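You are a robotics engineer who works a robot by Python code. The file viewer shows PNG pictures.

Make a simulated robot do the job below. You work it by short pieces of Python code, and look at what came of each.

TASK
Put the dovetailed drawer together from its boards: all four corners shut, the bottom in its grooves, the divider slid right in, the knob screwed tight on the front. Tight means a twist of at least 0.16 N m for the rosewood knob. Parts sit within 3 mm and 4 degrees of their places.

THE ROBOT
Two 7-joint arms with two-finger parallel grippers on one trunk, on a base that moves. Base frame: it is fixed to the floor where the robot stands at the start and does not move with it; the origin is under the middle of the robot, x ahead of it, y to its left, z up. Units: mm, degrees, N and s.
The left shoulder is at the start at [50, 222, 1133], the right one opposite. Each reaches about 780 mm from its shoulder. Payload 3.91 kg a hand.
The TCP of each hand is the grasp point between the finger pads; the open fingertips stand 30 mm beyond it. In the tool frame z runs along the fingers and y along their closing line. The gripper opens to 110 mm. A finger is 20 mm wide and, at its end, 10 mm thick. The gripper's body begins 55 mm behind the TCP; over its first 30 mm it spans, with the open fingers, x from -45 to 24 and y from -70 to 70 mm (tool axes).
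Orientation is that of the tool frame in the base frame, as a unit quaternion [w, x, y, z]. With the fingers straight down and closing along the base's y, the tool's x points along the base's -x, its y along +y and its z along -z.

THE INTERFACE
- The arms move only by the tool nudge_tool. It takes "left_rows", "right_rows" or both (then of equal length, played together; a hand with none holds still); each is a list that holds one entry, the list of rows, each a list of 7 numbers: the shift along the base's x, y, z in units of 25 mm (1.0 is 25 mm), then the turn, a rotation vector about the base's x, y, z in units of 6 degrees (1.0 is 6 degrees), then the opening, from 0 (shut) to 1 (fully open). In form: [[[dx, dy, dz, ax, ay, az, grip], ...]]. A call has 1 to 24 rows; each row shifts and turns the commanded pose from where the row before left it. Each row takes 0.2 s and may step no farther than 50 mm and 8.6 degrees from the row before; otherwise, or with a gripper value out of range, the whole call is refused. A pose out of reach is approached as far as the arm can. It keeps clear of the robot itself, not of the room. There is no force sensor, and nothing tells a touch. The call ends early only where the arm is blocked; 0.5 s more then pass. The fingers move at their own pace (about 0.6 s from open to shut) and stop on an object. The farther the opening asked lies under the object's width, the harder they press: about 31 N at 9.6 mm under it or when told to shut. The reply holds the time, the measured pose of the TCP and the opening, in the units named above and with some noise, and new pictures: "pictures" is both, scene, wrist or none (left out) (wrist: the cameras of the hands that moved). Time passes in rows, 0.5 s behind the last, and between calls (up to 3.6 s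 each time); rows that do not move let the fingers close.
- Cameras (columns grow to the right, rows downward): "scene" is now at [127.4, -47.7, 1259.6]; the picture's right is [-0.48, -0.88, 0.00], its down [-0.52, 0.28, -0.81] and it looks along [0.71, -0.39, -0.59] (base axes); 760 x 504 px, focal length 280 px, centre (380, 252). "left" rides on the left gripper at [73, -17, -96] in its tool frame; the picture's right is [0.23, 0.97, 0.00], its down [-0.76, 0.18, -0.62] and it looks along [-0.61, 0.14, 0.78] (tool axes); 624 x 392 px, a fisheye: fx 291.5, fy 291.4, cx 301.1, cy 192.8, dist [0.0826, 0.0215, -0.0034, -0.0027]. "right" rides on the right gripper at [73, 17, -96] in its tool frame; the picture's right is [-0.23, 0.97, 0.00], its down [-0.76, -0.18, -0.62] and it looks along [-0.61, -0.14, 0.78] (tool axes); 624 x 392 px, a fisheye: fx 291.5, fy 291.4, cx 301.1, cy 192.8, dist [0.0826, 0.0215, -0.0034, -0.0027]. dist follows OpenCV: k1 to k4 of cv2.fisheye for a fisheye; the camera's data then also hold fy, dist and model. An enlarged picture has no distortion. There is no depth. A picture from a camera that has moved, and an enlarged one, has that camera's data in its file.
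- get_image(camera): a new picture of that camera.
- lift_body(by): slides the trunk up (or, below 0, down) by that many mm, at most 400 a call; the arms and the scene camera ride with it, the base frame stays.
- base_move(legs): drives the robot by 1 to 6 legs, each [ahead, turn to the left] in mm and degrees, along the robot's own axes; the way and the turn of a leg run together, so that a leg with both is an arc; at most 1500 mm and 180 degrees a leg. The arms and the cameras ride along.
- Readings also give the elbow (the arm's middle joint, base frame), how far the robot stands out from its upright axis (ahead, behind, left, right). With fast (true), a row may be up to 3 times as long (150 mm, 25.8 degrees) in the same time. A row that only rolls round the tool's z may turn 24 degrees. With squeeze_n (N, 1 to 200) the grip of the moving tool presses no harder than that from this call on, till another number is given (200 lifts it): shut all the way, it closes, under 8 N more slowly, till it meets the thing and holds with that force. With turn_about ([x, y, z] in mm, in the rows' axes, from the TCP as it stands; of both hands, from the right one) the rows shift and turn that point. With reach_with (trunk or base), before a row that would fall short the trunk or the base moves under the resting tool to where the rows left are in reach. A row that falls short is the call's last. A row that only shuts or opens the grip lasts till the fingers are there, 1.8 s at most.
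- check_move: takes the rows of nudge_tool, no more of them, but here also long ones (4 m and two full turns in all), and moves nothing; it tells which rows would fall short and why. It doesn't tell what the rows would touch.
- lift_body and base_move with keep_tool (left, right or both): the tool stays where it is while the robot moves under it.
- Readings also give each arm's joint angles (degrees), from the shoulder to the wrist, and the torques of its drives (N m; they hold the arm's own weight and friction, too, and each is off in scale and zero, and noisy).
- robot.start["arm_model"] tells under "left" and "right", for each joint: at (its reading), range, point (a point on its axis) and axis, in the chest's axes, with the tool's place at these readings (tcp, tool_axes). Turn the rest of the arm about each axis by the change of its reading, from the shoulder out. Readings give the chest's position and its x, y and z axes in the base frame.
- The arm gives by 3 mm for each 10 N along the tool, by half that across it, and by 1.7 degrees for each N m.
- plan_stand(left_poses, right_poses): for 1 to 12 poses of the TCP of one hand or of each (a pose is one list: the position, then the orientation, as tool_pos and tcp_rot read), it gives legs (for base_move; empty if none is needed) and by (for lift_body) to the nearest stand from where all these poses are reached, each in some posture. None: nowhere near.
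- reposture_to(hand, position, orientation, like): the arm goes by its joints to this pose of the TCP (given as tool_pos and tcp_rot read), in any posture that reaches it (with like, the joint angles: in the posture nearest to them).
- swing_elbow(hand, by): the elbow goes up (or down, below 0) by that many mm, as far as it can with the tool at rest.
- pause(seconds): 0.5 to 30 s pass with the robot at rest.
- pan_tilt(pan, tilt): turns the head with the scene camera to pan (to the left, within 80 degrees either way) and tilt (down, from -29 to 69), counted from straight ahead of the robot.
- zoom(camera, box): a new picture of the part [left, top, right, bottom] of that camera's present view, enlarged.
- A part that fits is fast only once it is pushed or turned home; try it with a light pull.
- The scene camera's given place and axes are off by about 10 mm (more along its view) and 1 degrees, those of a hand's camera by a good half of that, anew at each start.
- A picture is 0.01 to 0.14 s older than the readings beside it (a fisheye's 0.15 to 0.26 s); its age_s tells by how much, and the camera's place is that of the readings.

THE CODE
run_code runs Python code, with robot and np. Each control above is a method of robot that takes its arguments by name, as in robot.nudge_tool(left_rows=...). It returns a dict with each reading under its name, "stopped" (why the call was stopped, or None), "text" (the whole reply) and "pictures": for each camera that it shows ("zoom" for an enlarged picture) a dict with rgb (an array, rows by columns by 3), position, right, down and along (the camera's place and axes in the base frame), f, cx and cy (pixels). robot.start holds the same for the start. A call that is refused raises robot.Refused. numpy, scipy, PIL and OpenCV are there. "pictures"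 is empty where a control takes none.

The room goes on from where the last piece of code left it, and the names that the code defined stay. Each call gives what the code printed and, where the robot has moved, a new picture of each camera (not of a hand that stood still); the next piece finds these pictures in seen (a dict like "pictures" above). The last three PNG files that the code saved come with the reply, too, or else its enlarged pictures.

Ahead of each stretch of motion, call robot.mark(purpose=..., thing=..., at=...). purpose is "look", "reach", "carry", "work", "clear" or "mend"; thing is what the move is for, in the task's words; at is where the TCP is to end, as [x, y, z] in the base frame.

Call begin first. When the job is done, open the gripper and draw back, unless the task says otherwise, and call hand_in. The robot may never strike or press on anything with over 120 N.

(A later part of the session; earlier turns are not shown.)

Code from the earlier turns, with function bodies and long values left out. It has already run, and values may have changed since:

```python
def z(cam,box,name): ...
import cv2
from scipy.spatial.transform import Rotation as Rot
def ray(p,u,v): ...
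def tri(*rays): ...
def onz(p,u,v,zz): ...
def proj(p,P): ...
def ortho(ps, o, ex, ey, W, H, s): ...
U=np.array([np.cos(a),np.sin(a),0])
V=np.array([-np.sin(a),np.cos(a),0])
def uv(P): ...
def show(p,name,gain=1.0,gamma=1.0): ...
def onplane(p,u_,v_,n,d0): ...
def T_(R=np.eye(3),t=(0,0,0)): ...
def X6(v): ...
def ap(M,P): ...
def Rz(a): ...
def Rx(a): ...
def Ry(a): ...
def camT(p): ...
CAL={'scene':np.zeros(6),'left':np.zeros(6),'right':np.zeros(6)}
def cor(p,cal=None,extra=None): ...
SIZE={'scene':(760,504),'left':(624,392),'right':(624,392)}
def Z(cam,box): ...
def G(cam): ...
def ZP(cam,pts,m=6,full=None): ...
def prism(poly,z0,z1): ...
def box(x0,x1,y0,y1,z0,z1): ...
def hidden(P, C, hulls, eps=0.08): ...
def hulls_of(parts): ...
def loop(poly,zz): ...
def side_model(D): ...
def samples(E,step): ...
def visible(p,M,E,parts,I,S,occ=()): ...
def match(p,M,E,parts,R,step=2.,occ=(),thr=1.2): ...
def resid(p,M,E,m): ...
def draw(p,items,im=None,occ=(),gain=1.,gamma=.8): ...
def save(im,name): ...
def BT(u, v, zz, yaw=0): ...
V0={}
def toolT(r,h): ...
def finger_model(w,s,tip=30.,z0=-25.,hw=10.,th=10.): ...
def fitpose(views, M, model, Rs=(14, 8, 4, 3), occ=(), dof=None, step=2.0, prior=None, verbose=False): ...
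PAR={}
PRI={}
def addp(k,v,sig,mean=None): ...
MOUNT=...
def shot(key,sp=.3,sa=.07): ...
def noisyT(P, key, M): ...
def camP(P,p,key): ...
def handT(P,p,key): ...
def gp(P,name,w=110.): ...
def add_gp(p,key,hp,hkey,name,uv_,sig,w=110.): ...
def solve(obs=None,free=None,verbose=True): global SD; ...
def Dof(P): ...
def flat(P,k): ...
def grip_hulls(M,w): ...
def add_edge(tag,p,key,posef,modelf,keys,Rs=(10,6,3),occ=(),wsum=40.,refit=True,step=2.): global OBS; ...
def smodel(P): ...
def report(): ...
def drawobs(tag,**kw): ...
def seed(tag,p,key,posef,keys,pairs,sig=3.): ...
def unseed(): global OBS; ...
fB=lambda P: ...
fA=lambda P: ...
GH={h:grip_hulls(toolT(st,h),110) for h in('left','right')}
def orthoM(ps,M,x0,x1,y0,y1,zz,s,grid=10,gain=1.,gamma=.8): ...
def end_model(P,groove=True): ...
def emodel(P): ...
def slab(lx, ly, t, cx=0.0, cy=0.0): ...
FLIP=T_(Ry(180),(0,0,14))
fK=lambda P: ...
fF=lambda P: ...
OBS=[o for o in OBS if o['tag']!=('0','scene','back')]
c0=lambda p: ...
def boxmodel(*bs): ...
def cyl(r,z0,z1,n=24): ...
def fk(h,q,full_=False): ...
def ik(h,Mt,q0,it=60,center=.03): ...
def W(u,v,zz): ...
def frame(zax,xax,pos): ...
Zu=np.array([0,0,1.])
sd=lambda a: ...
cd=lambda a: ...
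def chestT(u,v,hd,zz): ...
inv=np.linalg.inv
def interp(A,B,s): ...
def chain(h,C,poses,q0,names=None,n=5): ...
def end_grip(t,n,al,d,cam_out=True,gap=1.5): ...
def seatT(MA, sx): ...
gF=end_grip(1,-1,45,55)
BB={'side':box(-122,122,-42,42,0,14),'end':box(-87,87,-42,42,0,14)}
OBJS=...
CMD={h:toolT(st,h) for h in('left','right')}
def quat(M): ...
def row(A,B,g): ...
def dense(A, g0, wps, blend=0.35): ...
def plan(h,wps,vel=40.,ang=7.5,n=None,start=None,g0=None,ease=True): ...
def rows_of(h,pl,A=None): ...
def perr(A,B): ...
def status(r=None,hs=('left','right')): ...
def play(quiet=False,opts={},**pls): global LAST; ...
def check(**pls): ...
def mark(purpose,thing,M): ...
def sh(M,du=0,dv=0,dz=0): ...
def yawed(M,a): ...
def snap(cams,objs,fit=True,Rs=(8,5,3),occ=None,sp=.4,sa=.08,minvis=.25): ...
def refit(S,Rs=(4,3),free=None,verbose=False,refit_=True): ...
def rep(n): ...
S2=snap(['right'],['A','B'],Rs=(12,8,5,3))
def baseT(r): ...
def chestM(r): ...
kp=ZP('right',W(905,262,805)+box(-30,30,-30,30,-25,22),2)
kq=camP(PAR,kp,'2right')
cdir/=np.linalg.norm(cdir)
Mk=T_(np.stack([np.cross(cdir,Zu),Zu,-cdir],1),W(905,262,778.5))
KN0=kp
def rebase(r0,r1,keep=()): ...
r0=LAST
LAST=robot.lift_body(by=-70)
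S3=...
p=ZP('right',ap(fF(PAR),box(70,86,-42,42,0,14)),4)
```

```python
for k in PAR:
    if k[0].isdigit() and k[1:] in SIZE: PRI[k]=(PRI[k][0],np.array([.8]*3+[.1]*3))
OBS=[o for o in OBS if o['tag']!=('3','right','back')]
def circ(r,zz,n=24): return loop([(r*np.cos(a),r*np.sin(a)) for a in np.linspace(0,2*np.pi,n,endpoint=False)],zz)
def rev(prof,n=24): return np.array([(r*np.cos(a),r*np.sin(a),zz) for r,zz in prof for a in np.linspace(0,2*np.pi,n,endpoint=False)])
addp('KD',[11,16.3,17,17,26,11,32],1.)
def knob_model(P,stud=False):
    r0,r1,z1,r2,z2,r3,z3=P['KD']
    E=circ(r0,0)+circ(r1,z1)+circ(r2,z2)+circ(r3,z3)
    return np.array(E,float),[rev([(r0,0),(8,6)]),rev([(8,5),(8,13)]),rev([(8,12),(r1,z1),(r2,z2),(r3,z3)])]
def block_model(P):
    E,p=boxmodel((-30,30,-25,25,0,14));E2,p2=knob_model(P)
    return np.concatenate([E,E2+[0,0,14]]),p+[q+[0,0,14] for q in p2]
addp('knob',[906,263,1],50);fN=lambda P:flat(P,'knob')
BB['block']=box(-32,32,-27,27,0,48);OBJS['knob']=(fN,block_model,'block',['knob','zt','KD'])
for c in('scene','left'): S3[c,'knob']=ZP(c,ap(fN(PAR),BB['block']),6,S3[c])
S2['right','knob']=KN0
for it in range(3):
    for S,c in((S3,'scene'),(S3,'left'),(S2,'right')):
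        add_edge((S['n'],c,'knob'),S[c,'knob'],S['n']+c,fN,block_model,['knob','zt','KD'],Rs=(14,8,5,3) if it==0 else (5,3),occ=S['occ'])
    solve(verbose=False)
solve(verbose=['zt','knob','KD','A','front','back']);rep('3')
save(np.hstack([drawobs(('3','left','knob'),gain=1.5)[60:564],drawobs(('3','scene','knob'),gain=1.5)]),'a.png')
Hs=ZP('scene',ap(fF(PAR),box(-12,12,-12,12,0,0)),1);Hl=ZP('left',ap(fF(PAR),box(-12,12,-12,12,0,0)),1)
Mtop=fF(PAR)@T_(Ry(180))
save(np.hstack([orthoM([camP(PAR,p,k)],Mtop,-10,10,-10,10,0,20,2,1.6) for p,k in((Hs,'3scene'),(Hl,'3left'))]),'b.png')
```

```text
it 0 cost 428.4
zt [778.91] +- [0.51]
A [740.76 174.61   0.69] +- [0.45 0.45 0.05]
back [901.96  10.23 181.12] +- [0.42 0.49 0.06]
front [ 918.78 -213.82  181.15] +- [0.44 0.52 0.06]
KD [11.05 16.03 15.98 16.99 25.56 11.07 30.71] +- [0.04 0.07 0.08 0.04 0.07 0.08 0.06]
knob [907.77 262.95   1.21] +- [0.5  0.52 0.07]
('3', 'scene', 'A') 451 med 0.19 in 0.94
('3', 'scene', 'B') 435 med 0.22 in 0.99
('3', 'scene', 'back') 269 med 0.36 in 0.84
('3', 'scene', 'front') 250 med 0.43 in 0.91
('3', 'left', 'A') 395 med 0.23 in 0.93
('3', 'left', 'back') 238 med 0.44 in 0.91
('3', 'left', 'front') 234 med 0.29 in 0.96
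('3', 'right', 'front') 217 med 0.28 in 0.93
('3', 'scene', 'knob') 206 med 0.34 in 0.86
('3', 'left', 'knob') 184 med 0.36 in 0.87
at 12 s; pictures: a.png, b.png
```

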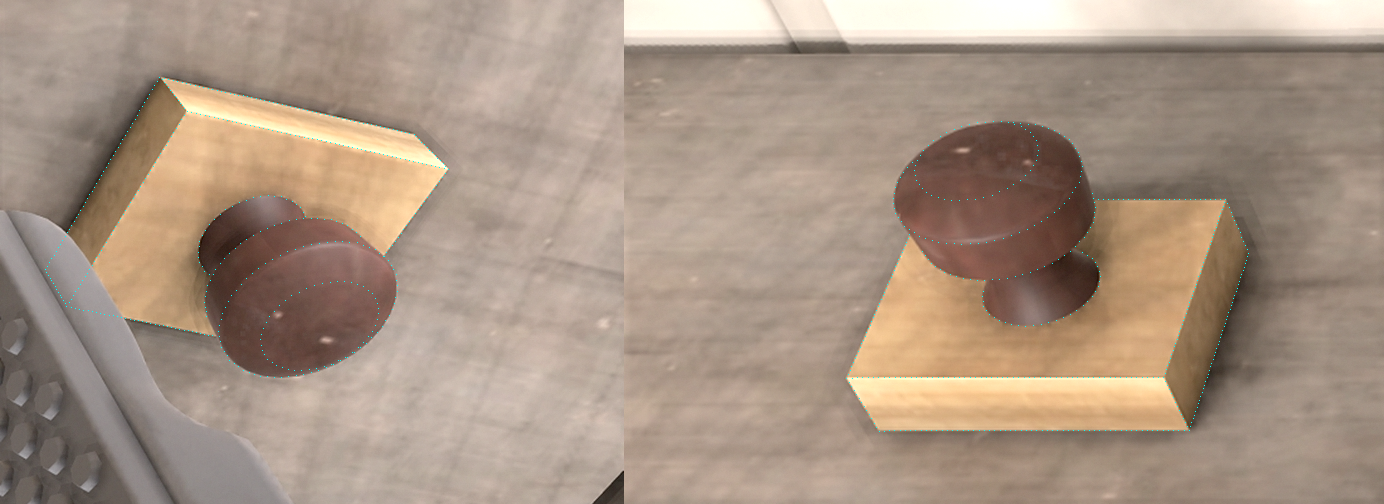

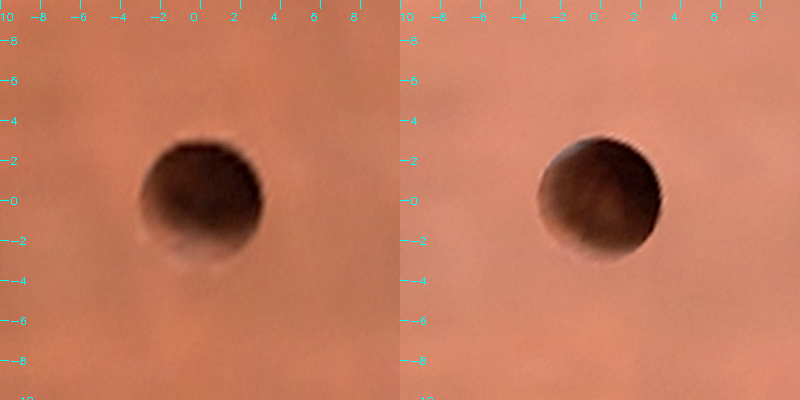

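```python
ZT=PAR['zt'][0]
Ub=Rz(1.15)@U;Vb=Rz(1.15)@V
def back(M,d): return M@T_(t=(0,0,-d))
TILT=13
def knob_grip(c,xdir,tilt): 
    xdir=np.array(xdir);zt_=-Zu*cd(tilt)-xdir*sd(tilt)
    return frame(zt_,xdir,np.array(c)+Zu*21-18*zt_)
gN=knob_grip(ap(fN(PAR),[0,0,14]),-Ub,TILT)
gFw=fF(PAR)@gF
pl_l=plan('left',[(sh(back(gN,30),-45,-25,35),75),(back(gN,30),62)])
pl_r=plan('right',[(sh(back(gFw,30),-15,0,22),102),(back(gFw,30),100)],n=len(pl_l))
print(len(pl_l));check(left=pl_l+plan('left',[(gN,60)],start=pl_l[-1][0]),right=pl_r+plan('right',[(gFw,100)],start=pl_r[-1][0]))
```

```text
9
every row is in reach
at 12 s; pictures: scene
```

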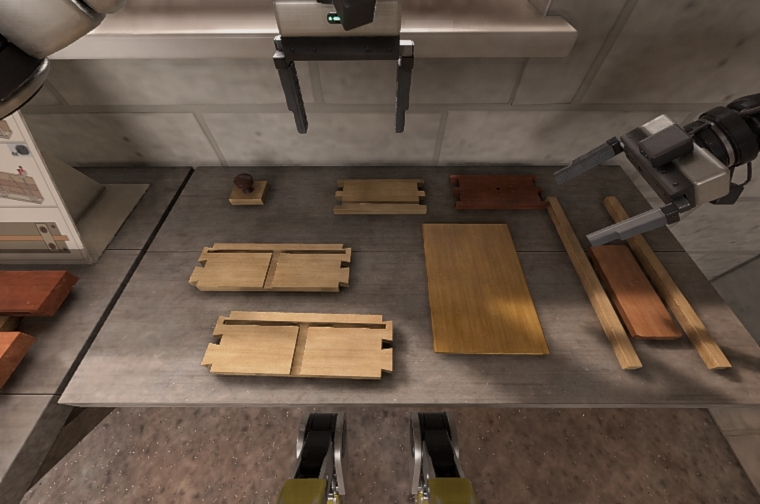

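```python
mark('reach','knob and front',back(gN,30))
play(left=pl_l,right=pl_r)
```

```text
left at [898.47 262.42 859.5 ] err [ 1.5  -0.32 -1.18] [ 0.15 -0.1  -0.2 ] grip 61.9 
   q [83.6, 47.4, -85.9, 91.1, -103.6, 80.1, -136.0] tau [8.41, 0.31, 8.33, 1.01, -0.23, -0.2, -0.05] elbow [ 625.  439. 1049.]
right at [ 922.05 -308.73  828.1 ] err [ 1.42 -2.46 -1.81] [ 0.19 -0.1   0.24] grip 100.0 
   q [67.6, 47.1, -66.6, 46.6, -60.2, 87.9, 84.1] tau [14.12, 2.03, 4.99, 2.11, 0.87, 0.13, 0.04] elbow [ 641. -416.  997.]
t 14.0 chest [ 375.03    4.42 1071.5 ] base [344.5, -150.9, -22.9] stopped None
at 14 s; pictures: scene, right, left
```

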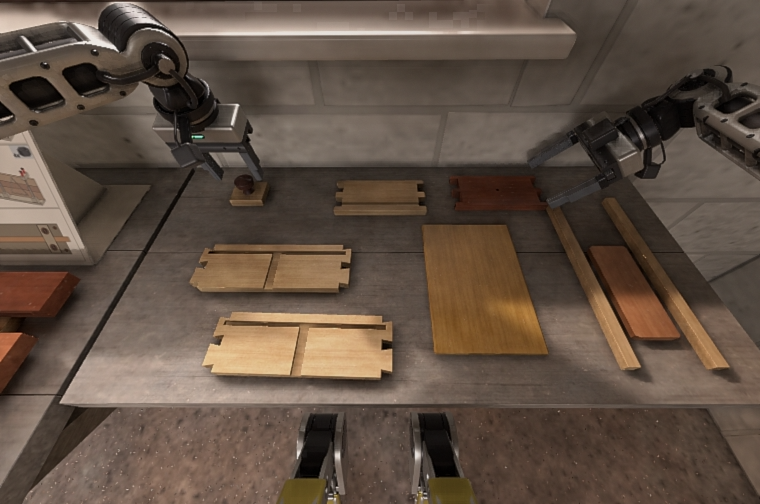

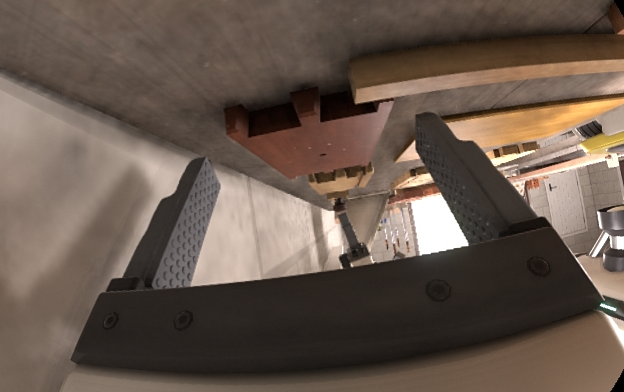

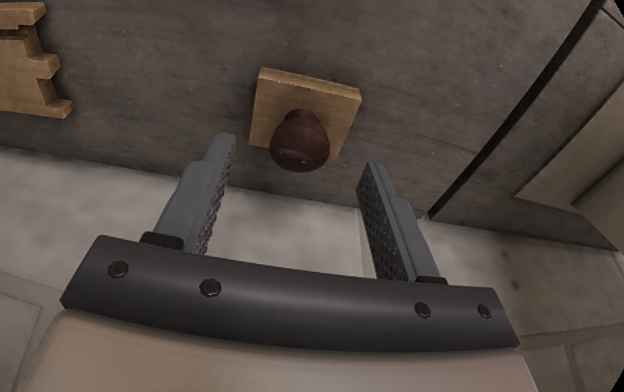

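```python
S4=snap(['left','right'],{'left':['knob'],'right':['front']},Rs=(20,12,8,5,3),sp=.8,sa=.1)
solve(verbose=False);refit(S4,verbose=['left','right','zt','front','knob','4left','4right']);rep('4')
def handnow(S,h): return handT(PAR,S[h],S['n']+h)
for h in CMD: print(h,'true-CMD',*perr(handnow(S4,h),CMD[h]))
save(np.hstack([drawobs(('4','left','knob'),gain=1.5),drawobs(('4','right','front'),gain=1.5)]),'a.png')
```

```text
left cam-vs-reading [ 1.27  0.84 -0.21] [ 0.13 -0.15  0.2 ]
right cam-vs-reading [-1.38  2.07  0.33] [ 0.05  0.15 -0.11]
it 0 cost 483.9
left [-0.55 -2.07 -5.31  1.07  0.47  0.31] +- [0.12 0.25 0.43 0.06 0.05 0.03]
right [-5.71 -1.12  5.82 -0.42  0.31  0.03] +- [0.1  0.24 0.42 0.05 0.05 0.03]
zt [779.05] +- [0.44]
front [ 918.35 -213.83  181.12] +- [0.36 0.42 0.05]
knob [907.6  262.95   1.18] +- [0.42 0.41 0.07]
4left [ 0.63 -0.54 -0.5   0.01  0.12 -0.03] +- [0.43 0.41 0.38 0.08 0.08 0.08]
4right [ 0.54 -1.87 -0.18  0.04 -0.04 -0.03] +- [0.42 0.39 0.37 0.06 0.06 0.07]
('4', 'left', 'knob') 178 med 0.32 in 0.87
('4', 'right', 'front') 196 med 0.48 in 0.76
left true-CMD [ 2.06 -0.04 -1.05] [ 0.26 -0.13  0.03]
right true-CMD [ 1.92 -0.86 -1.74] [ 0.28 -0.    0.13]
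at 14 s; pictures: a.png
```

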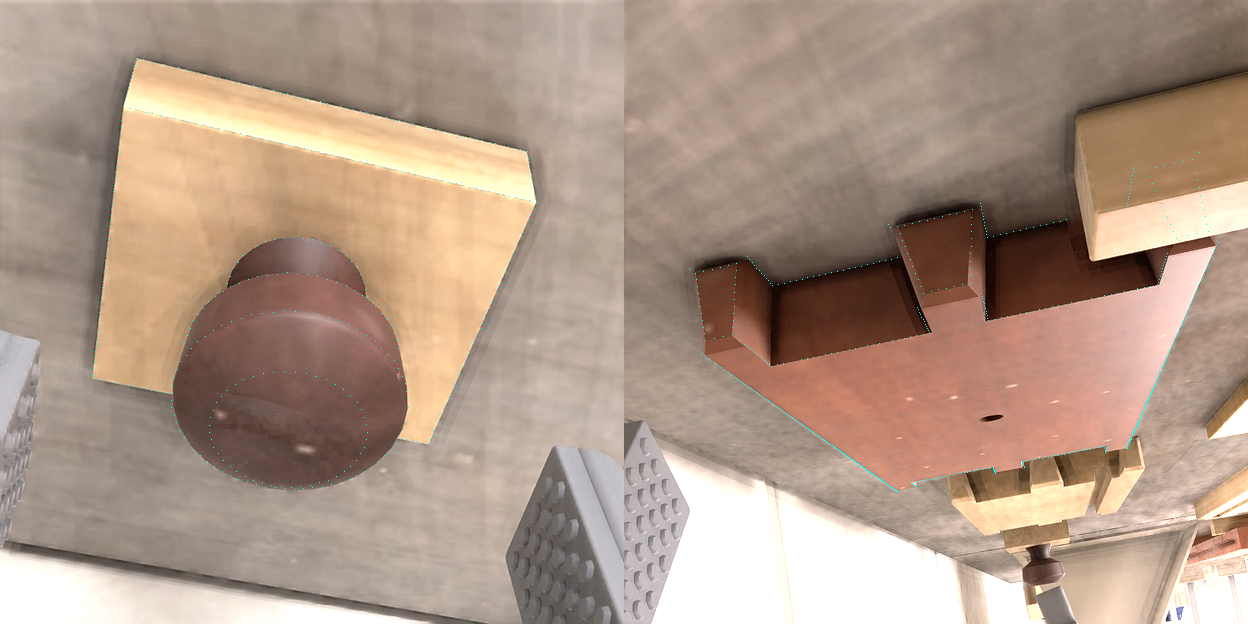

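```python
for h in CMD: CMD[h]=handnow(S4,h)
def arm_pts(h,r=None):
    r=r or LAST;M,pts,axs=fk(h,r[h+'_joint angles'],True);C=chestM(r);return C@M,ap(C,pts),axs@C[:3,:3].T
Mt,pts,axs=arm_pts('left');print(perr(Mt,CMD['left']),uv(pts[5]),uv(axs[5]))
Mw=frame(axs[5],Zu,pts[5])
p=cor(Z('scene',[60,0,300,210]))
sill=(T_(Rz(1.15),W(948.6,-243,0))@BT(0,0,0),boxmodel((-800,0,0,56,1002.4,1030.3)),(255,255,0))
im=draw(p,[(Mw,cyl(42,-22,22)),(CMD['left']@MOUNT['left'],boxmodel((-13,13,-13,13,-25,0)),(0,255,0)),sill],gain=1.3)
save(cv2.resize(im,None,fx=1.4,fy=1.4,interpolation=cv2.INTER_CUBIC),'a.png')
p=cor(Z('scene',[510,50,760,220]))
im=draw(p,[(CMD['right'],boxmodel((-45,-24,-22,22,-100,-58))),(CMD['right']@MOUNT['right'],boxmodel((-13,13,-13,13,-25,0)),(0,255,0)),sill],gain=1.5)
save(cv2.resize(im,None,fx=1.4,fy=1.4,interpolation=cv2.INTER_CUBIC),'b.png')
```

```text
(array([-0.42,  0.38,  0.01]), array([-0.02, -0.  , -0.  ])) [ 855.52  261.42 1044.69] [0.66 0.73 0.16]
at 14 s; pictures: a.png, b.png
```

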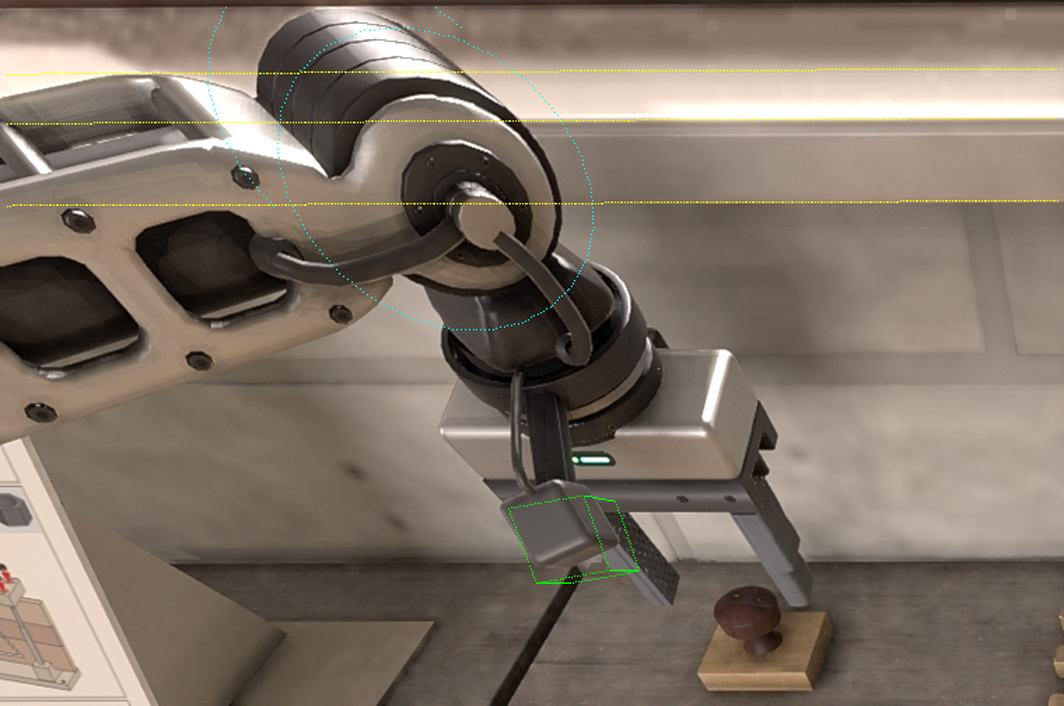

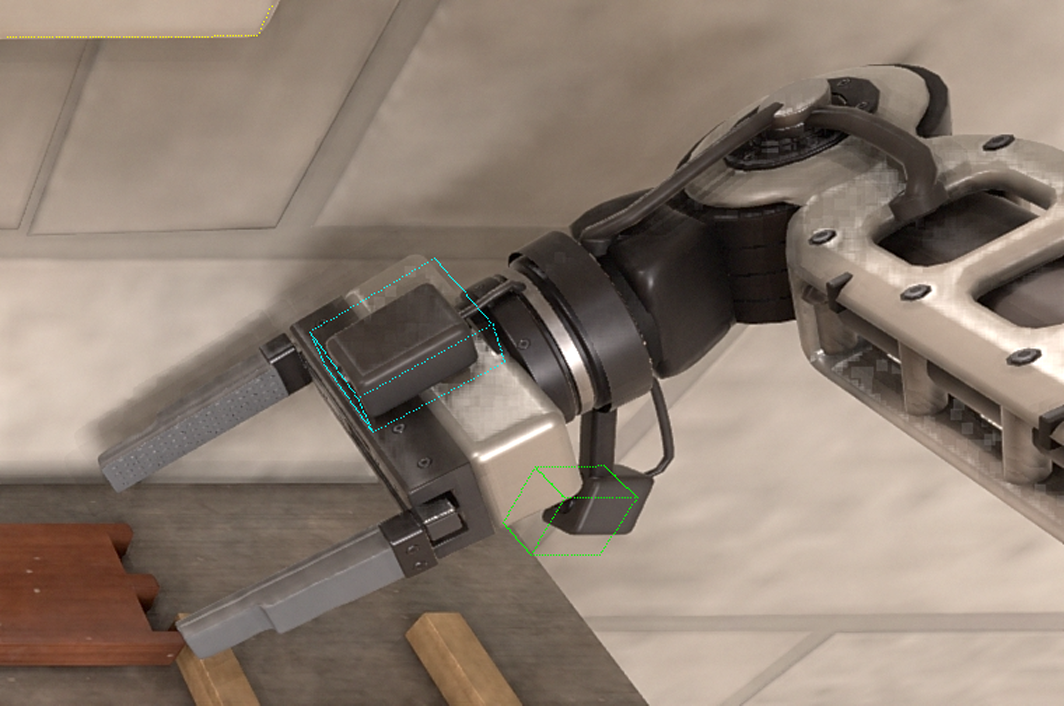

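```python
TILT=8.5;ZT=PAR['zt'][0]
gN=knob_grip(ap(fN(PAR),[0,0,14]),-Ub,TILT)
gF=end_grip(1,-1,45,67,gap=1.5);gFw=fF(PAR)@gF
pl_l=plan('left',[(gN,48)],n=4);pl_r=plan('right',[(gFw,92)],n=4)
mark('reach','knob and front',gN)
play(left=pl_l,right=pl_r,quiet=True)
play(left=[(gN,0)],right=[(gFw,0)])
```

```text
left at [904.4 260.5 831.3] err [-0.54 -2.39 -0.56] [-0.29  0.24 -0.03] grip 31.7 
   q [81.3, 43.9, -86.6, 83.9, -101.0, 80.2, -139.9] tau [9.28, -0.22, 8.3, 0.59, -0.06, -0.09, -0.02] elbow [ 640.  428. 1038.]
right at [ 918.12 -298.65  810.2 ] err [-1.86 -1.57  1.36] [-0.21 -0.17  0.  ] grip 79.3 
   q [65.4, 46.9, -66.8, 48.5, -60.5, 85.0, 84.3] tau [14.45, 1.61, 5.06, 1.77, 0.81, 0.19, 0.06] elbow [ 639. -419.  989.]
t 16.5 chest [ 375.17    4.37 1071.5 ] base [344.5, -150.9, -22.9] stopped None
at 17 s; pictures: scene, right, left
```

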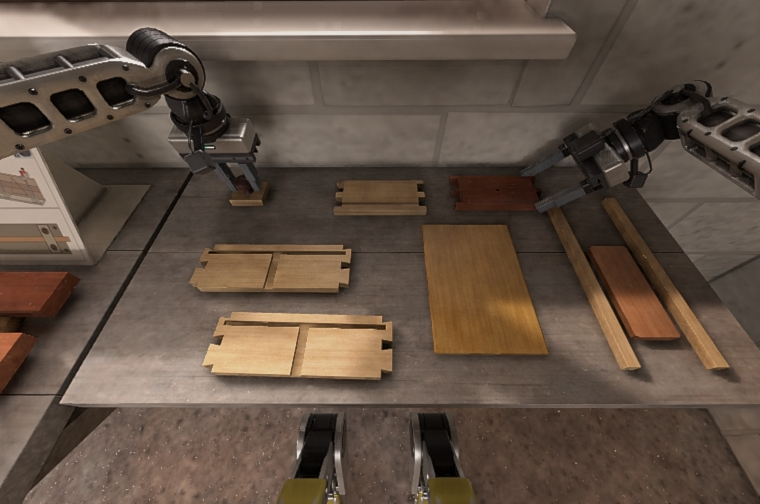

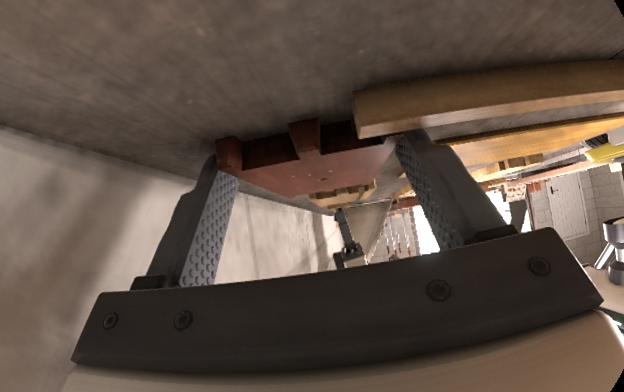

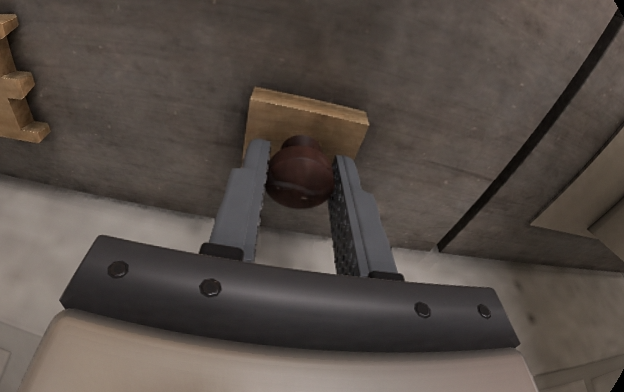

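```python
def status(r=None,hs=('left','right')):
    r=r or LAST
    for h in hs:
        M=toolT(r,h);e,a=perr(M,CMD[h]);e2,a2=perr(arm_pts(h,r)[0],CMD[h])
        print(h,'cmd',uv(CMD[h][:3,3]),'err',e,a,'fk',e2,a2,'grip',r[h+'_grip_width'],'\n   q',r[h+'_joint angles'],'tau',r[h+'_joint torques'],'elbow',uv(np.array(r[h+'_elbow'])).round(0))
    print('t',r['t'],'chest',uv(np.array(r['chest position'])),'stopped',r['stopped'])
status()
mark('carry','knob and front',sh(gN,dz=28))
play(left=plan('left',[(sh(gN,dz=18),0),(sh(gN,-8,0,30),0)],n=4),right=plan('right',[(sh(gFw,0,2,14),0),(sh(gFw,-12,8,26),0)],n=4))
```

```text
left cmd [904.94 262.9  831.86] err [-0.54 -2.39 -0.56] [-0.29  0.24 -0.03] fk [-0.74 -0.45 -0.34] [-0.31  0.28 -0.07] grip 31.7 
   q [81.3, 43.9, -86.6, 83.9, -101.0, 80.2, -139.9] tau [9.28, -0.22, 8.3, 0.59, -0.06, -0.09, -0.02] elbow [ 640.  428. 1038.]
right cmd [ 919.98 -297.08  808.84] err [-1.86 -1.57  1.36] [-0.21 -0.17  0.  ] fk [-0.41 -0.04  2.11] [-0.2  -0.11  0.18] grip 79.3 
   q [65.4, 46.9, -66.8, 48.5, -60.5, 85.0, 84.3] tau [14.45, 1.61, 5.06, 1.77, 0.81, 0.19, 0.06] elbow [ 639. -419.  989.]
t 16.5 chest [ 375.17    4.37 1071.5 ] stopped None
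left cmd [896.94 262.9  861.86] err [-0.74 -0.31 -0.66] [-0.29  0.24 -0.03] fk [-0.69 -0.49 -0.5 ] [-0.3   0.27 -0.1 ] grip 31.7 
   q [84.0, 45.5, -85.3, 87.1, -99.4, 83.8, -138.8] tau [9.16, -0.35, 8.29, 0.17, -0.05, -0.09, -0.08] elbow [ 634.  431. 1047.]
right cmd [ 907.98 -289.08  834.84] err [-2.74 -0.61  0.26] [-0.22 -0.11 -0.14] fk [-1.72 -0.05  0.1 ] [-0.23  0.03  0.13] grip 79.3 
   q [65.6, 51.6, -66.3, 58.5, -59.9, 83.7, 90.3] tau [13.84, 1.37, 6.55, 1.65, 1.16, 0.15, 0.0] elbow [ 621. -432.  998.]
t 17.7 chest [ 375.08    4.33 1071.5 ] stopped None
at 18 s; pictures: scene, right, left
```

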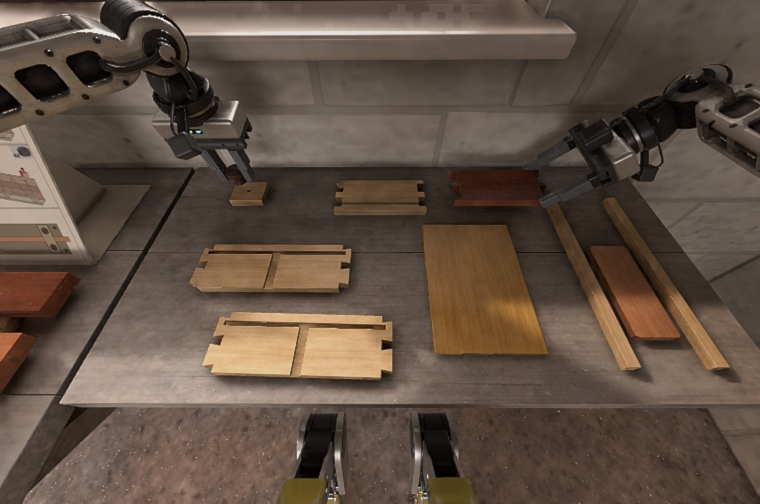

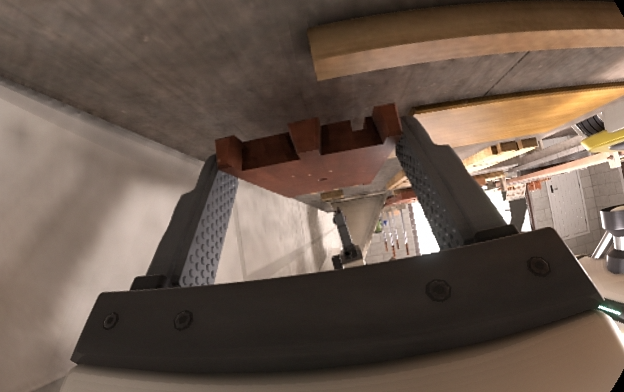

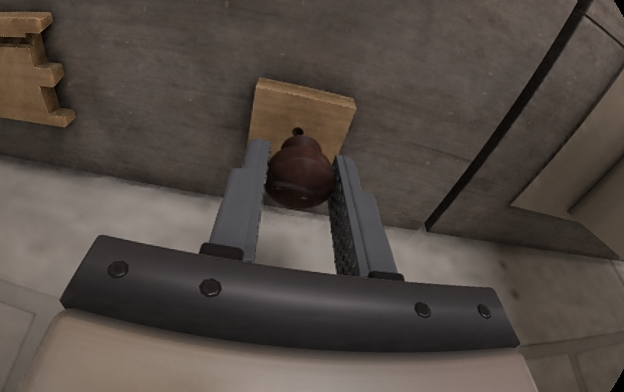

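```python
def camtool(p): # corrected camera expressed in the tool frame of its hand
    M=MOUNT[p['cam']]@X6(CAL[p['cam']]);q=dict(p);q['position']=M[:3,3];q['right']=M[:3,0];q['down']=M[:3,1];q['along']=M[:3,2];return q
def ZT_(h,pts,m=6):
    q=proj(camtool(S3[h]),pts);lo=q.min(0)-m;hi=q.max(0)+m;return Z(h,[lo[0],lo[1],hi[0],hi[1]])
def d6(A,B):
    M=inv(A)@B;return np.r_[M[:3,3],np.degrees(Rot.from_matrix(M[:3,:3]).as_rotvec())]
def fing(w): return hulls_of([box(-10.5,10.5,*sorted([s*(w/2+.3),s*(w/2+12)]),-55,30.5) for s in(-1,1)]+[box(-47,25,-60,60,-110,-55)])
HF0=inv(gF)
p=ZT_('right',ap(HF0,BB['end']),4);q=camtool(p)
HF,ms=fitpose([q],HF0,emodel(PAR),Rs=(16,10,6,4,3),occ=fing(79.3),verbose=True);print('front in hand vs plan',d6(HF0,HF))
print('fingertip corner in board frame',ap(inv(HF),[10,0,30]))
im1=draw(q,[(HF,emodel(PAR))],gain=1.5)
HN0=inv(gN)@fN(PAR)@T_(t=(0,0,14))
pk=ZT_('left',ap(HN0,box(-18,18,-18,18,-12,32)),4);q=camtool(pk)
HN,ms=fitpose([q],HN0,knob_model(PAR),Rs=(16,10,6,4,3),occ=fing(31.7),dof=[0,1,2,3,4],verbose=True);print('knob in hand vs plan',d6(HN0,HN))
save(np.hstack([im1,draw(q,[(HN,knob_model(PAR))],gain=1.6)]),'a.png')
ps=ZP('scene',ap(CMD['left']@HN,box(-25,25,-25,25,-25,32)),4);save(draw(cor(ps),[(CMD['left']@HN,knob_model(PAR))],gain=1.5),'b.png')
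```

```text
n 215 med 0.36 in 0.8
front in hand vs plan [-0.31 -0.25  0.55 -0.04 -0.11  0.27]
fingertip corner in board frame [69.45 -0.08 11.82]
n 104 med 0.44 in 0.82
knob in hand vs plan [-0.25 -0.27  1.43  0.08  0.69  0.  ]
at 18 s; pictures: a.png, b.png
```

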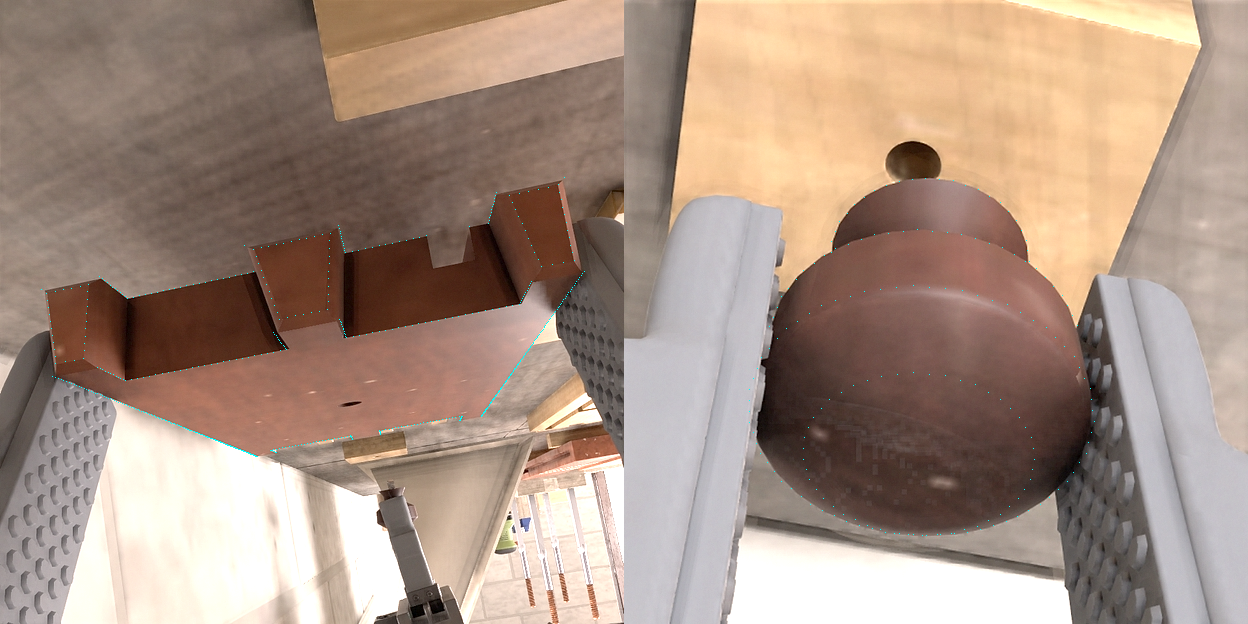

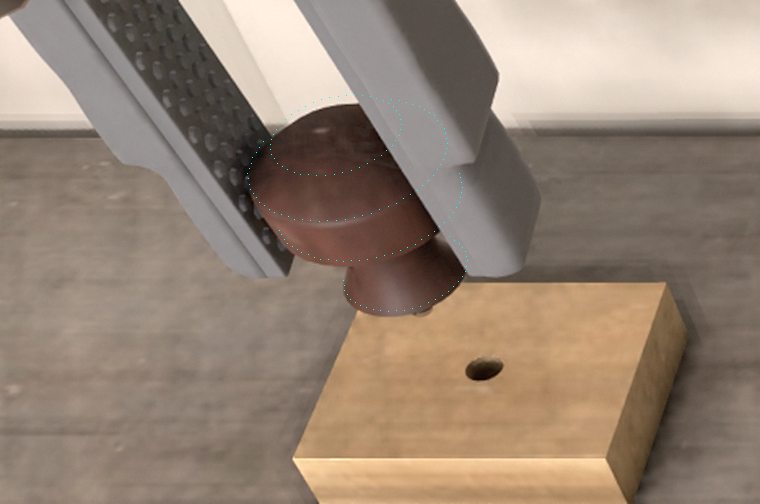

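```python
Mk=CMD['left']@HN
p=ZP('right',ap(Mk,box(-25,25,-25,25,-20,32)),3);q=cor(p)
cdir=Mk[:3,3]-q['position'];cdir[2]=0;cdir/=np.linalg.norm(cdir)
Mo=T_(np.stack([np.cross(cdir,Zu),Zu,-cdir],1),Mk[:3,3])
save(orthoM([q],Mo,-30,30,-25,40,0,10,5,1.2),'a.png')
```

```text
at 18 s; pictures: a.png
```

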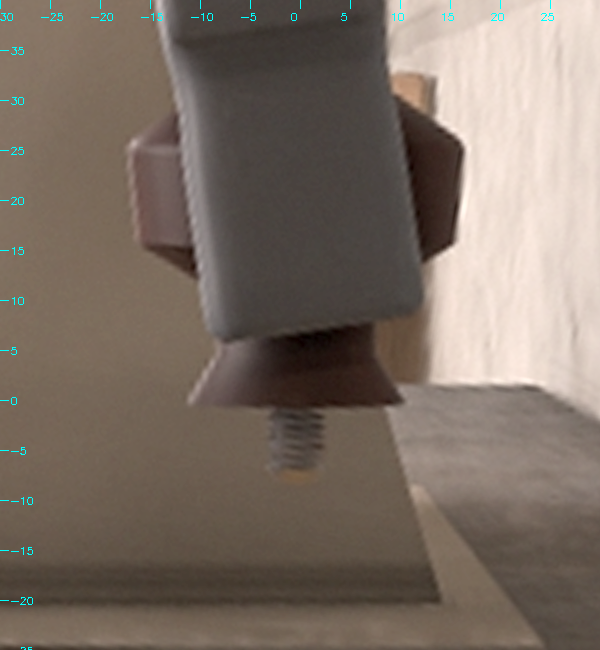

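```python
HN=HN0@T_(t=(-.1,-.2,.6))
Fs=BT(748,-141,ZT+6,181.1)@FLIP
gS=Fs@inv(HF)
K0=CMD['left']@HN
def kn(pos,ang): return T_(Rz(ang)@K0[:3,:3],pos)@inv(HN)
hole=ap(Fs,[0,0,0]);print(uv(hole))
k0=K0[:3,3]
wl=[(kn(W(800,235,k0[2]+12),30),0),(kn(W(770,110,k0[2]+22),120),0),(kn(W(750,-40,k0[2]+22),205),0),(kn(hole+[0,0,22],248),0),(kn(hole+[0,0,12],250),0)]
pl_l=plan('left',wl,vel=40,ang=16)
pl_r=plan('right',[(sh(gS,25,-8,22),0),(sh(gS,0,0,8),0),(sh(gS,dz=-.3),0)],n=11)
print(len(pl_l),len(pl_r));check(left=pl_l,right=pl_r)
q=LAST['left_joint angles']
for M,g in pl_l[::3]+pl_l[-1:]:
    q,ep,er,pts=ik('left',inv(chestM(LAST))@M,q,it=20,center=.003);print(uv(M[:3,3]).round(0),q.round(0),round(ep,1),uv(ap(M,[100,-20,-110])).round(0))
```

```text
[ 748.   -141.    799.05]
18 11
every row is in reach
[880. 258. 864.] [  85.   47.  -86.   92. -100.   85. -130.] 0.0 [768. 225. 958.]
[795. 211. 875.] [  86.   47.  -87.  112. -100.   94.  -70.] 0.0 [732. 113. 969.]
[779. 145. 881.] [ 87.  34. -87. 107. -94. 101. -14.] 0.0 [808.  32. 975.]
[767.  72. 884.] [ 87.  22. -86. 100. -87. 100.  38.] 0.0 [869.  17. 978.]
[756.  -9. 883.] [ 87.  11. -87.  93. -84.  93.  89.] 0.0 [867.  28. 977.]
[ 750. -108.  867.] [ 86.  -3. -89.  82. -88.  84. 140.] 0.0 [798.  -1. 961.]
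[ 749. -139.  849.] [ 85.  -8. -92.  78. -91.  80. 155.] 0.0 [767. -23. 943.]
at 18 s; pictures: scene
```

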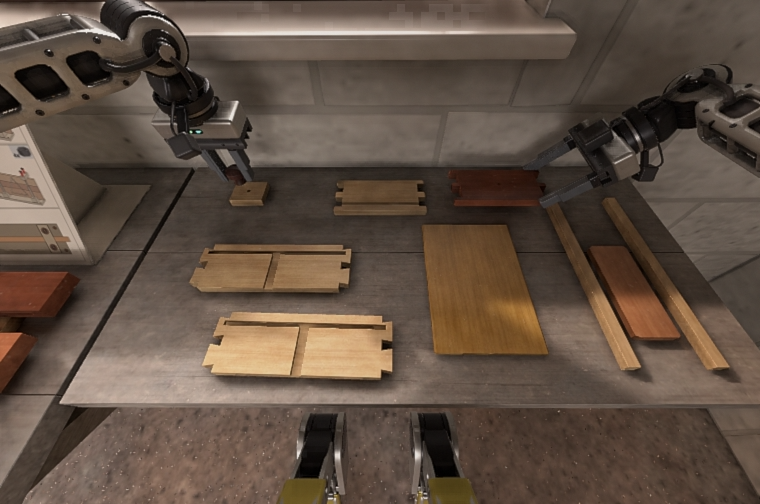

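```python
pl_l=plan('left',wl,vel=35,ang=13);print(len(pl_l))
pl_r=plan('right',[(sh(gS,25,-8,22),0),(sh(gS,0,0,8),0),(sh(gS,dz=-.3),0)],n=12)
mark('carry','knob to the front',pl_l[-1][0])
play(left=pl_l,right=pl_r,opts=dict(fast=True))
```

```text
22
left cmd [ 748.7  -138.64  849.26] err [-2.75 -1.43  1.14] [ 0.28 -0.04  0.1 ] fk [-1.23 -0.17  1.43] [ 0.33 -0.07 -0.06] grip 31.7 
   q [83.3, -8.7, -88.1, 77.8, -93.7, 84.0, 155.7] tau [8.71, -0.74, 7.65, 0.44, 0.04, -0.15, -0.11] elbow [ 709.  170. 1034.]
right cmd [ 749.73 -224.52  815.25] err [-1.32 -1.25  2.65] [-0.1  -0.13 -0.24] fk [-0.97  0.63  2.07] [-0.03  0.04 -0.15] grip 79.3 
   q [50.9, 77.1, -68.3, 110.0, -59.4, 57.9, 105.3] tau [8.11, 3.32, 6.87, 1.96, 0.96, -0.19, 0.03] elbow [ 507. -499. 1021.]
t 22.5 chest [ 375.27    4.86 1067.3 ] stopped None
at 22 s; pictures: scene, right, left
```

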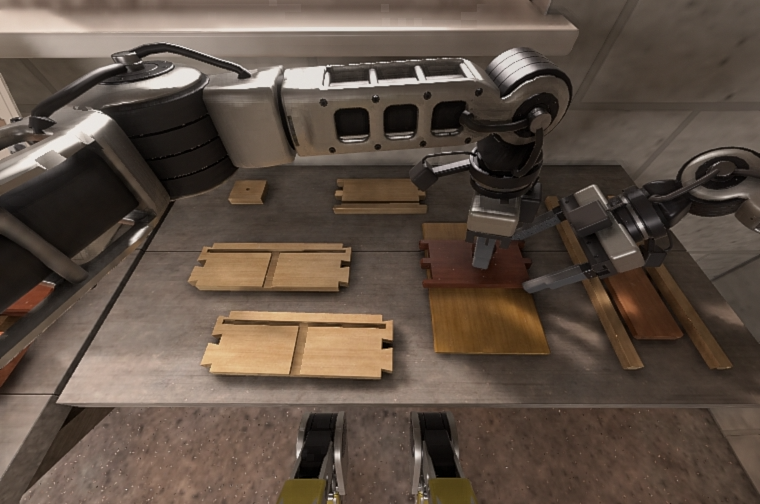

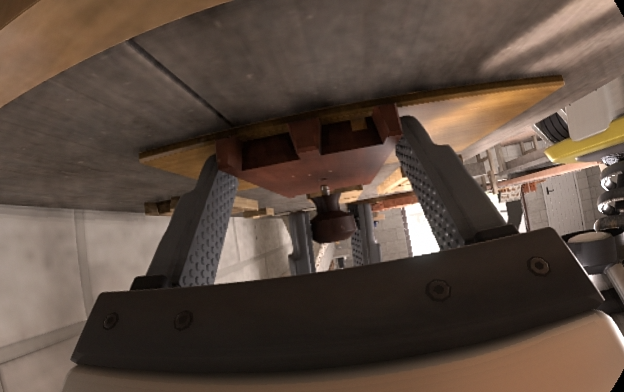

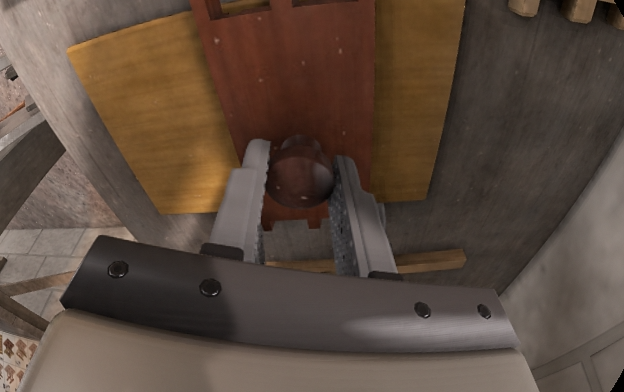

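```python
addp('PD',[151,222,6,1.2,3],[1,1,.5,.5,1.])
def panel_model(P):
    lx,ly,t,c,cl=P['PD'];x,y=lx/2,ly/2;E=[]
    for zz in(0,t):
        for s in(-1,1): E+=[((-x+cl+1,s*y,zz),(x-cl-1,s*y,zz))]
    for s in(-1,1):
        for zz in(c,t-c): E+=[((s*x,-y+4,zz),(s*x,y-4,zz))]
    return np.array(E,float),[np.vstack([box(-x+cl,x-cl,-y,y,0,t),box(-x,x,-y+c,y-c,c,t-c)])]
addp('panel',[725,-142,.6],50);fP=lambda P:flat(P,'panel')
BB['panel']=box(-77,77,-113,113,0,6);OBJS['panel']=(fP,panel_model,'panel',['panel','zt','PD'])
for it in range(3):
    for c in('scene','right'): add_edge(('0',c,'panel'),V0[c,'panel'],'0'+c,fP,panel_model,['panel','zt','PD'],Rs=(6,4,3),occ=GH['right'])
    solve(free=['panel','PD'],verbose=False)
print(PAR['panel'],PAR['PD'])
BB['knob']=box(-18,18,-18,18,-8,32)
def addobj(k,M0,model,bb,sp=5,sa=2):
    addp(k,np.zeros(6),[sp]*3+[sa]*3);f=lambda P:M0@X6(P[k]);OBJS[k]=(f,model,bb,[k]);return f
def knob_stud(P):
    E,p=knob_model(P);r=2.8
    return E,p
fF5=addobj('F5',Fs,emodel,'end');fN5=addobj('N5',CMD['left']@HN,knob_stud,'knob',3,.7)
occ=hulls_of([ap(fN5(PAR),q) for q in knob_model(PAR)[1]]+[ap(Fs,box(-71,71,-39,39,1,13))])
S5=snap(['scene','left','right'],{'scene':['A','B','back','F5','panel'],'left':['F5','N5','panel'],'right':['F5','N5','panel']},Rs=(14,8,5,3),occ=occ,sp=.8,sa=.1)
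solve(verbose=False);refit(S5,verbose=['zt','PD','panel','F5','N5','5left','5right','5scene']);rep('5')
print('knob in front frame',d6(fF5(PAR)@T_(Ry(180)),fN5(PAR)));print('front in panel frame',ap(inv(fP(PAR))@fF5(PAR),[[85,0,14],[-85,0,14],[0,40,14],[0,-40,14]]))
for h in CMD: print(h,'true-CMD',*perr(handnow(S5,h),CMD[h]))
save(np.hstack([drawobs(('5','right','N5'),gain=1.6),drawobs(('5','left','F5'),gain=1.5)]),'a.png')
save(np.hstack([drawobs(('5','right','F5'),gain=1.6),drawobs(('5','right','panel'),gain=1.5)]),'b.png')
```

```text
[ 724.89 -142.05    0.73] [151.39 221.81   5.95   2.32   3.  ]
left cam-vs-reading [0.06 0.24 0.61] [-0.06  0.01  0.08]
right cam-vs-reading [ 0.33  0.96 -0.93] [0.14 0.22 0.03]
it 4 cost 977.2
zt [779.64] +- [0.39]
PD [150.34 220.33   6.01   2.92   3.24] +- [0.11 0.17 0.11 0.08 1.  ]
panel [ 723.89 -141.12    0.66] +- [0.3  0.31 0.05]
F5 [-0.57  0.49 -0.73 -0.02 -0.18  0.13] +- [0.31 0.29 0.4  0.08 0.06 0.06]
N5 [ 0.47  0.28  0.03  2.27 -0.47 -0.93] +- [0.3  0.33 0.4  0.19 0.15 0.58]
5scene [ 0.19  0.25  0.32  0.03 -0.06  0.02] +- [0.46 0.45 0.43 0.05 0.05 0.05]
5left [ 0.04  0.41  2.    0.02  0.45 -0.22] +- [0.45 0.3  0.33 0.07 0.08 0.06]
5right [ 0.56 -0.38  0.68  0.02 -0.12 -0.04] +- [0.35 0.31 0.31 0.06 0.07 0.05]
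('5', 'scene', 'A') 454 med 0.24 in 0.93
('5', 'scene', 'B') 435 med 0.23 in 0.98
('5', 'scene', 'back') 243 med 0.53 in 0.78
('5', 'scene', 'F5') 192 med 0.37 in 0.81
('5', 'scene', 'panel') 126 med 0.48 in 0.8
('5', 'left', 'F5') 79 med 0.91 in 0.58
('5', 'left', 'N5') 59 med 1.72 in 0.36
('5', 'left', 'panel') 120 med 3.09 in 0.3
('5', 'right', 'F5') 207 med 0.45 in 0.83
('5', 'right', 'N5') 31 med 0.95 in 0.58
('5', 'right', 'panel') 96 med 0.55 in 0.86
knob in front frame [-0.63  0.05 11.3   2.35  1.15 69.27]
front in panel frame [[ 84.54  24.07   5.89]
 [-85.45  23.14   6.41]
 [ -0.24 -16.39   6.16]
 [ -0.67  63.6    6.13]]
left true-CMD [-2.39 -1.56 -0.23] [ 0.66 -0.13  0.39]
right true-CMD [-0.62 -0.2   0.85] [ 0.16  0.05 -0.21]
at 22 s; pictures: a.png, b.png
```

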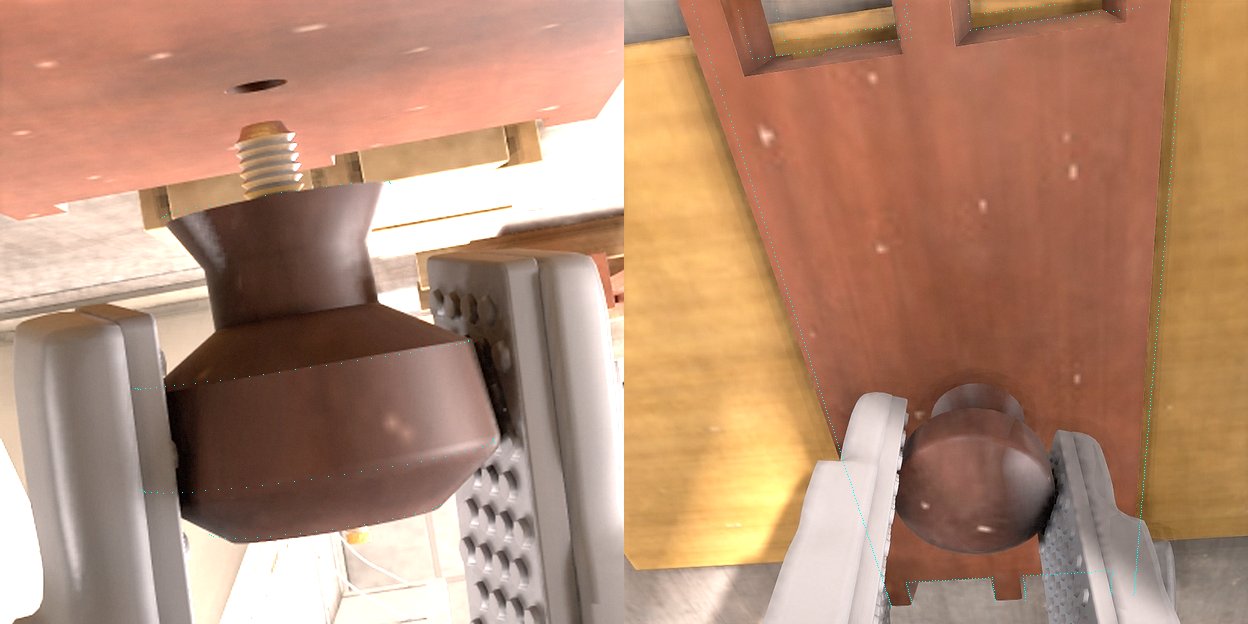

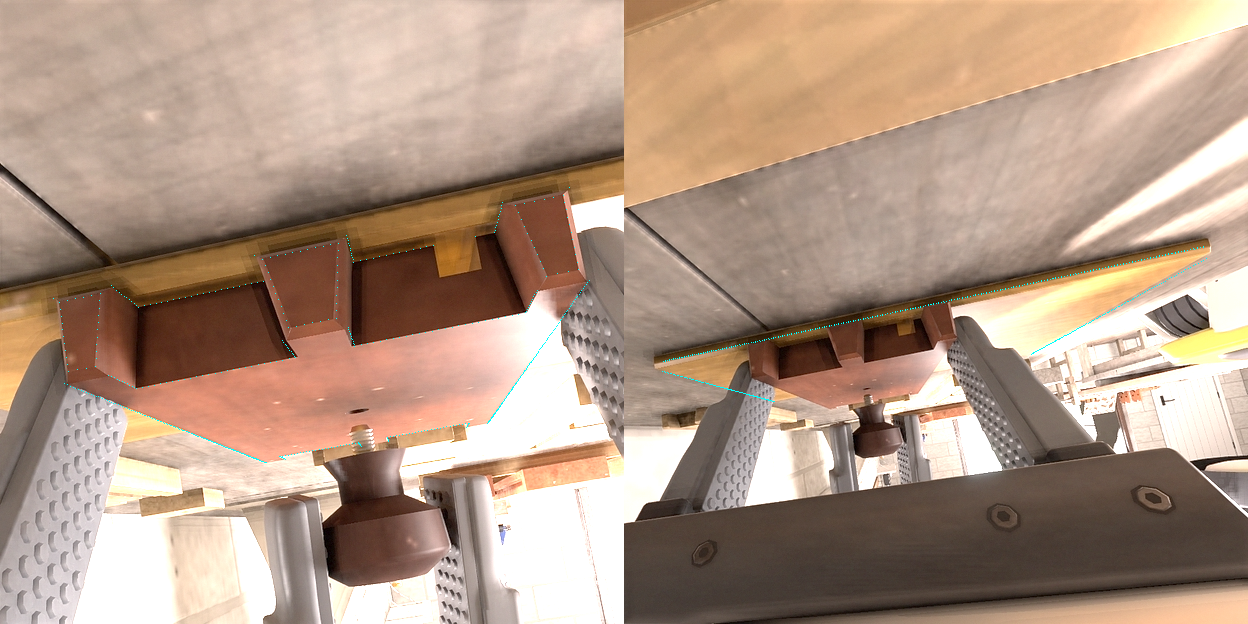

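```python
def drop(*tags):
    global OBS;OBS=[o for o in OBS if o['tag'] not in tags]
drop(('5','left','F5'),('5','left','panel'),('5','left','N5'),('5','right','N5'),('5','right','panel'),('5','scene','panel'))
PAR['5left'][:]=0
solve(verbose=False)
pairs=[((-71,32.7,0),(121,76)),((-71,5,0),(278,52)),((-71,-5,0),(334,45)),((-71,-32.7,0),(503,21)),((71,32.7,0),(283,583)),((71,5,0),(369,577))]
q=camP(PAR,S5['left','F5'],'5left');print(proj(q,ap(fF5(PAR),[a for a,b in pairs]))-np.array([b for a,b in pairs]))
seed(5,S5['left','F5'],'5left',fF5,['F5'],pairs,1.5)
PRI['5left']=(np.zeros(6),np.array([3,3,3,.3,.3,.3]))
solve(verbose=['left','zt','F5','5left','5right','5scene']);print(OBS[-1]['f'](PAR));unseed()
for it in range(2):
    add_edge(('5','left','F5'),S5['left','F5'],'5left',fF5,emodel,['F5'],Rs=(3,),occ=S5['occ'],refit=False);solve(verbose=False)
rep('5');print(PAR['5left'],PAR['left'])
for h in CMD: print(h,'true-CMD',*perr(handnow(S5,h),CMD[h]),'fk',*perr(arm_pts(h)[0],CMD[h]))
q=camP(PAR,S5['left','F5'],'5left')
save(draw(q,[(fF5(PAR),emodel(PAR)),(handnow(S5,'left')@HN,knob_model(PAR)),(fP(PAR),panel_model(PAR))],gain=1.4),'a.png')
```

```text
[[ 10.19 -12.62]
 [  9.32 -10.22]
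 [ 11.59 -11.28]
 [  9.54 -10.39]
 [  2.09  -4.66]
 [  0.9   -3.42]]
it 2 cost 630.8
left [-0.54 -2.08 -5.34  1.07  0.46  0.32] +- [0.12 0.25 0.4  0.06 0.05 0.03]
zt [779.1] +- [0.41]
F5 [ 0.06  0.83 -1.54  0.06 -0.1   0.04] +- [0.36 0.36 0.51 0.11 0.09 0.07]
5scene [-0.01 -0.26  0.43 -0.01 -0.01 -0.  ] +- [0.47 0.47 0.43 0.06 0.06 0.05]
5left [ 1.73  0.8   0.82 -0.02 -0.19  0.36] +- [0.58 0.46 0.64 0.28 0.23 0.14]
5right [-0.11 -0.15  0.12  0.01 -0.05 -0.09] +- [0.44 0.37 0.37 0.08 0.08 0.08]
[ 0.53 -0.27 -0.46  0.67  0.96 -0.29 -0.48 -0.44  0.02 -0.03 -0.96  0.59]
('5', 'scene', 'A') 454 med 0.17 in 0.93
('5', 'scene', 'B') 435 med 0.21 in 0.99
('5', 'scene', 'back') 243 med 0.44 in 0.81
('5', 'scene', 'F5') 192 med 0.27 in 0.86
('5', 'right', 'F5') 207 med 0.36 in 0.8
('5', 'left', 'F5') 110 med 0.4 in 0.85
[ 2.02  1.07  0.55 -0.06 -0.12  0.2 ] [-0.55 -2.07 -5.34  1.07  0.47  0.31]
left true-CMD [-1.07  0.28  0.92] [ 0.08 -0.08 -0.01] fk [-1.23 -0.17  1.43] [ 0.33 -0.07 -0.06]
right true-CMD [-0.86 -0.12  1.72] [ 0.07  0.02 -0.16] fk [-0.97  0.63  2.07] [-0.03  0.04 -0.15]
at 22 s; pictures: a.png
```

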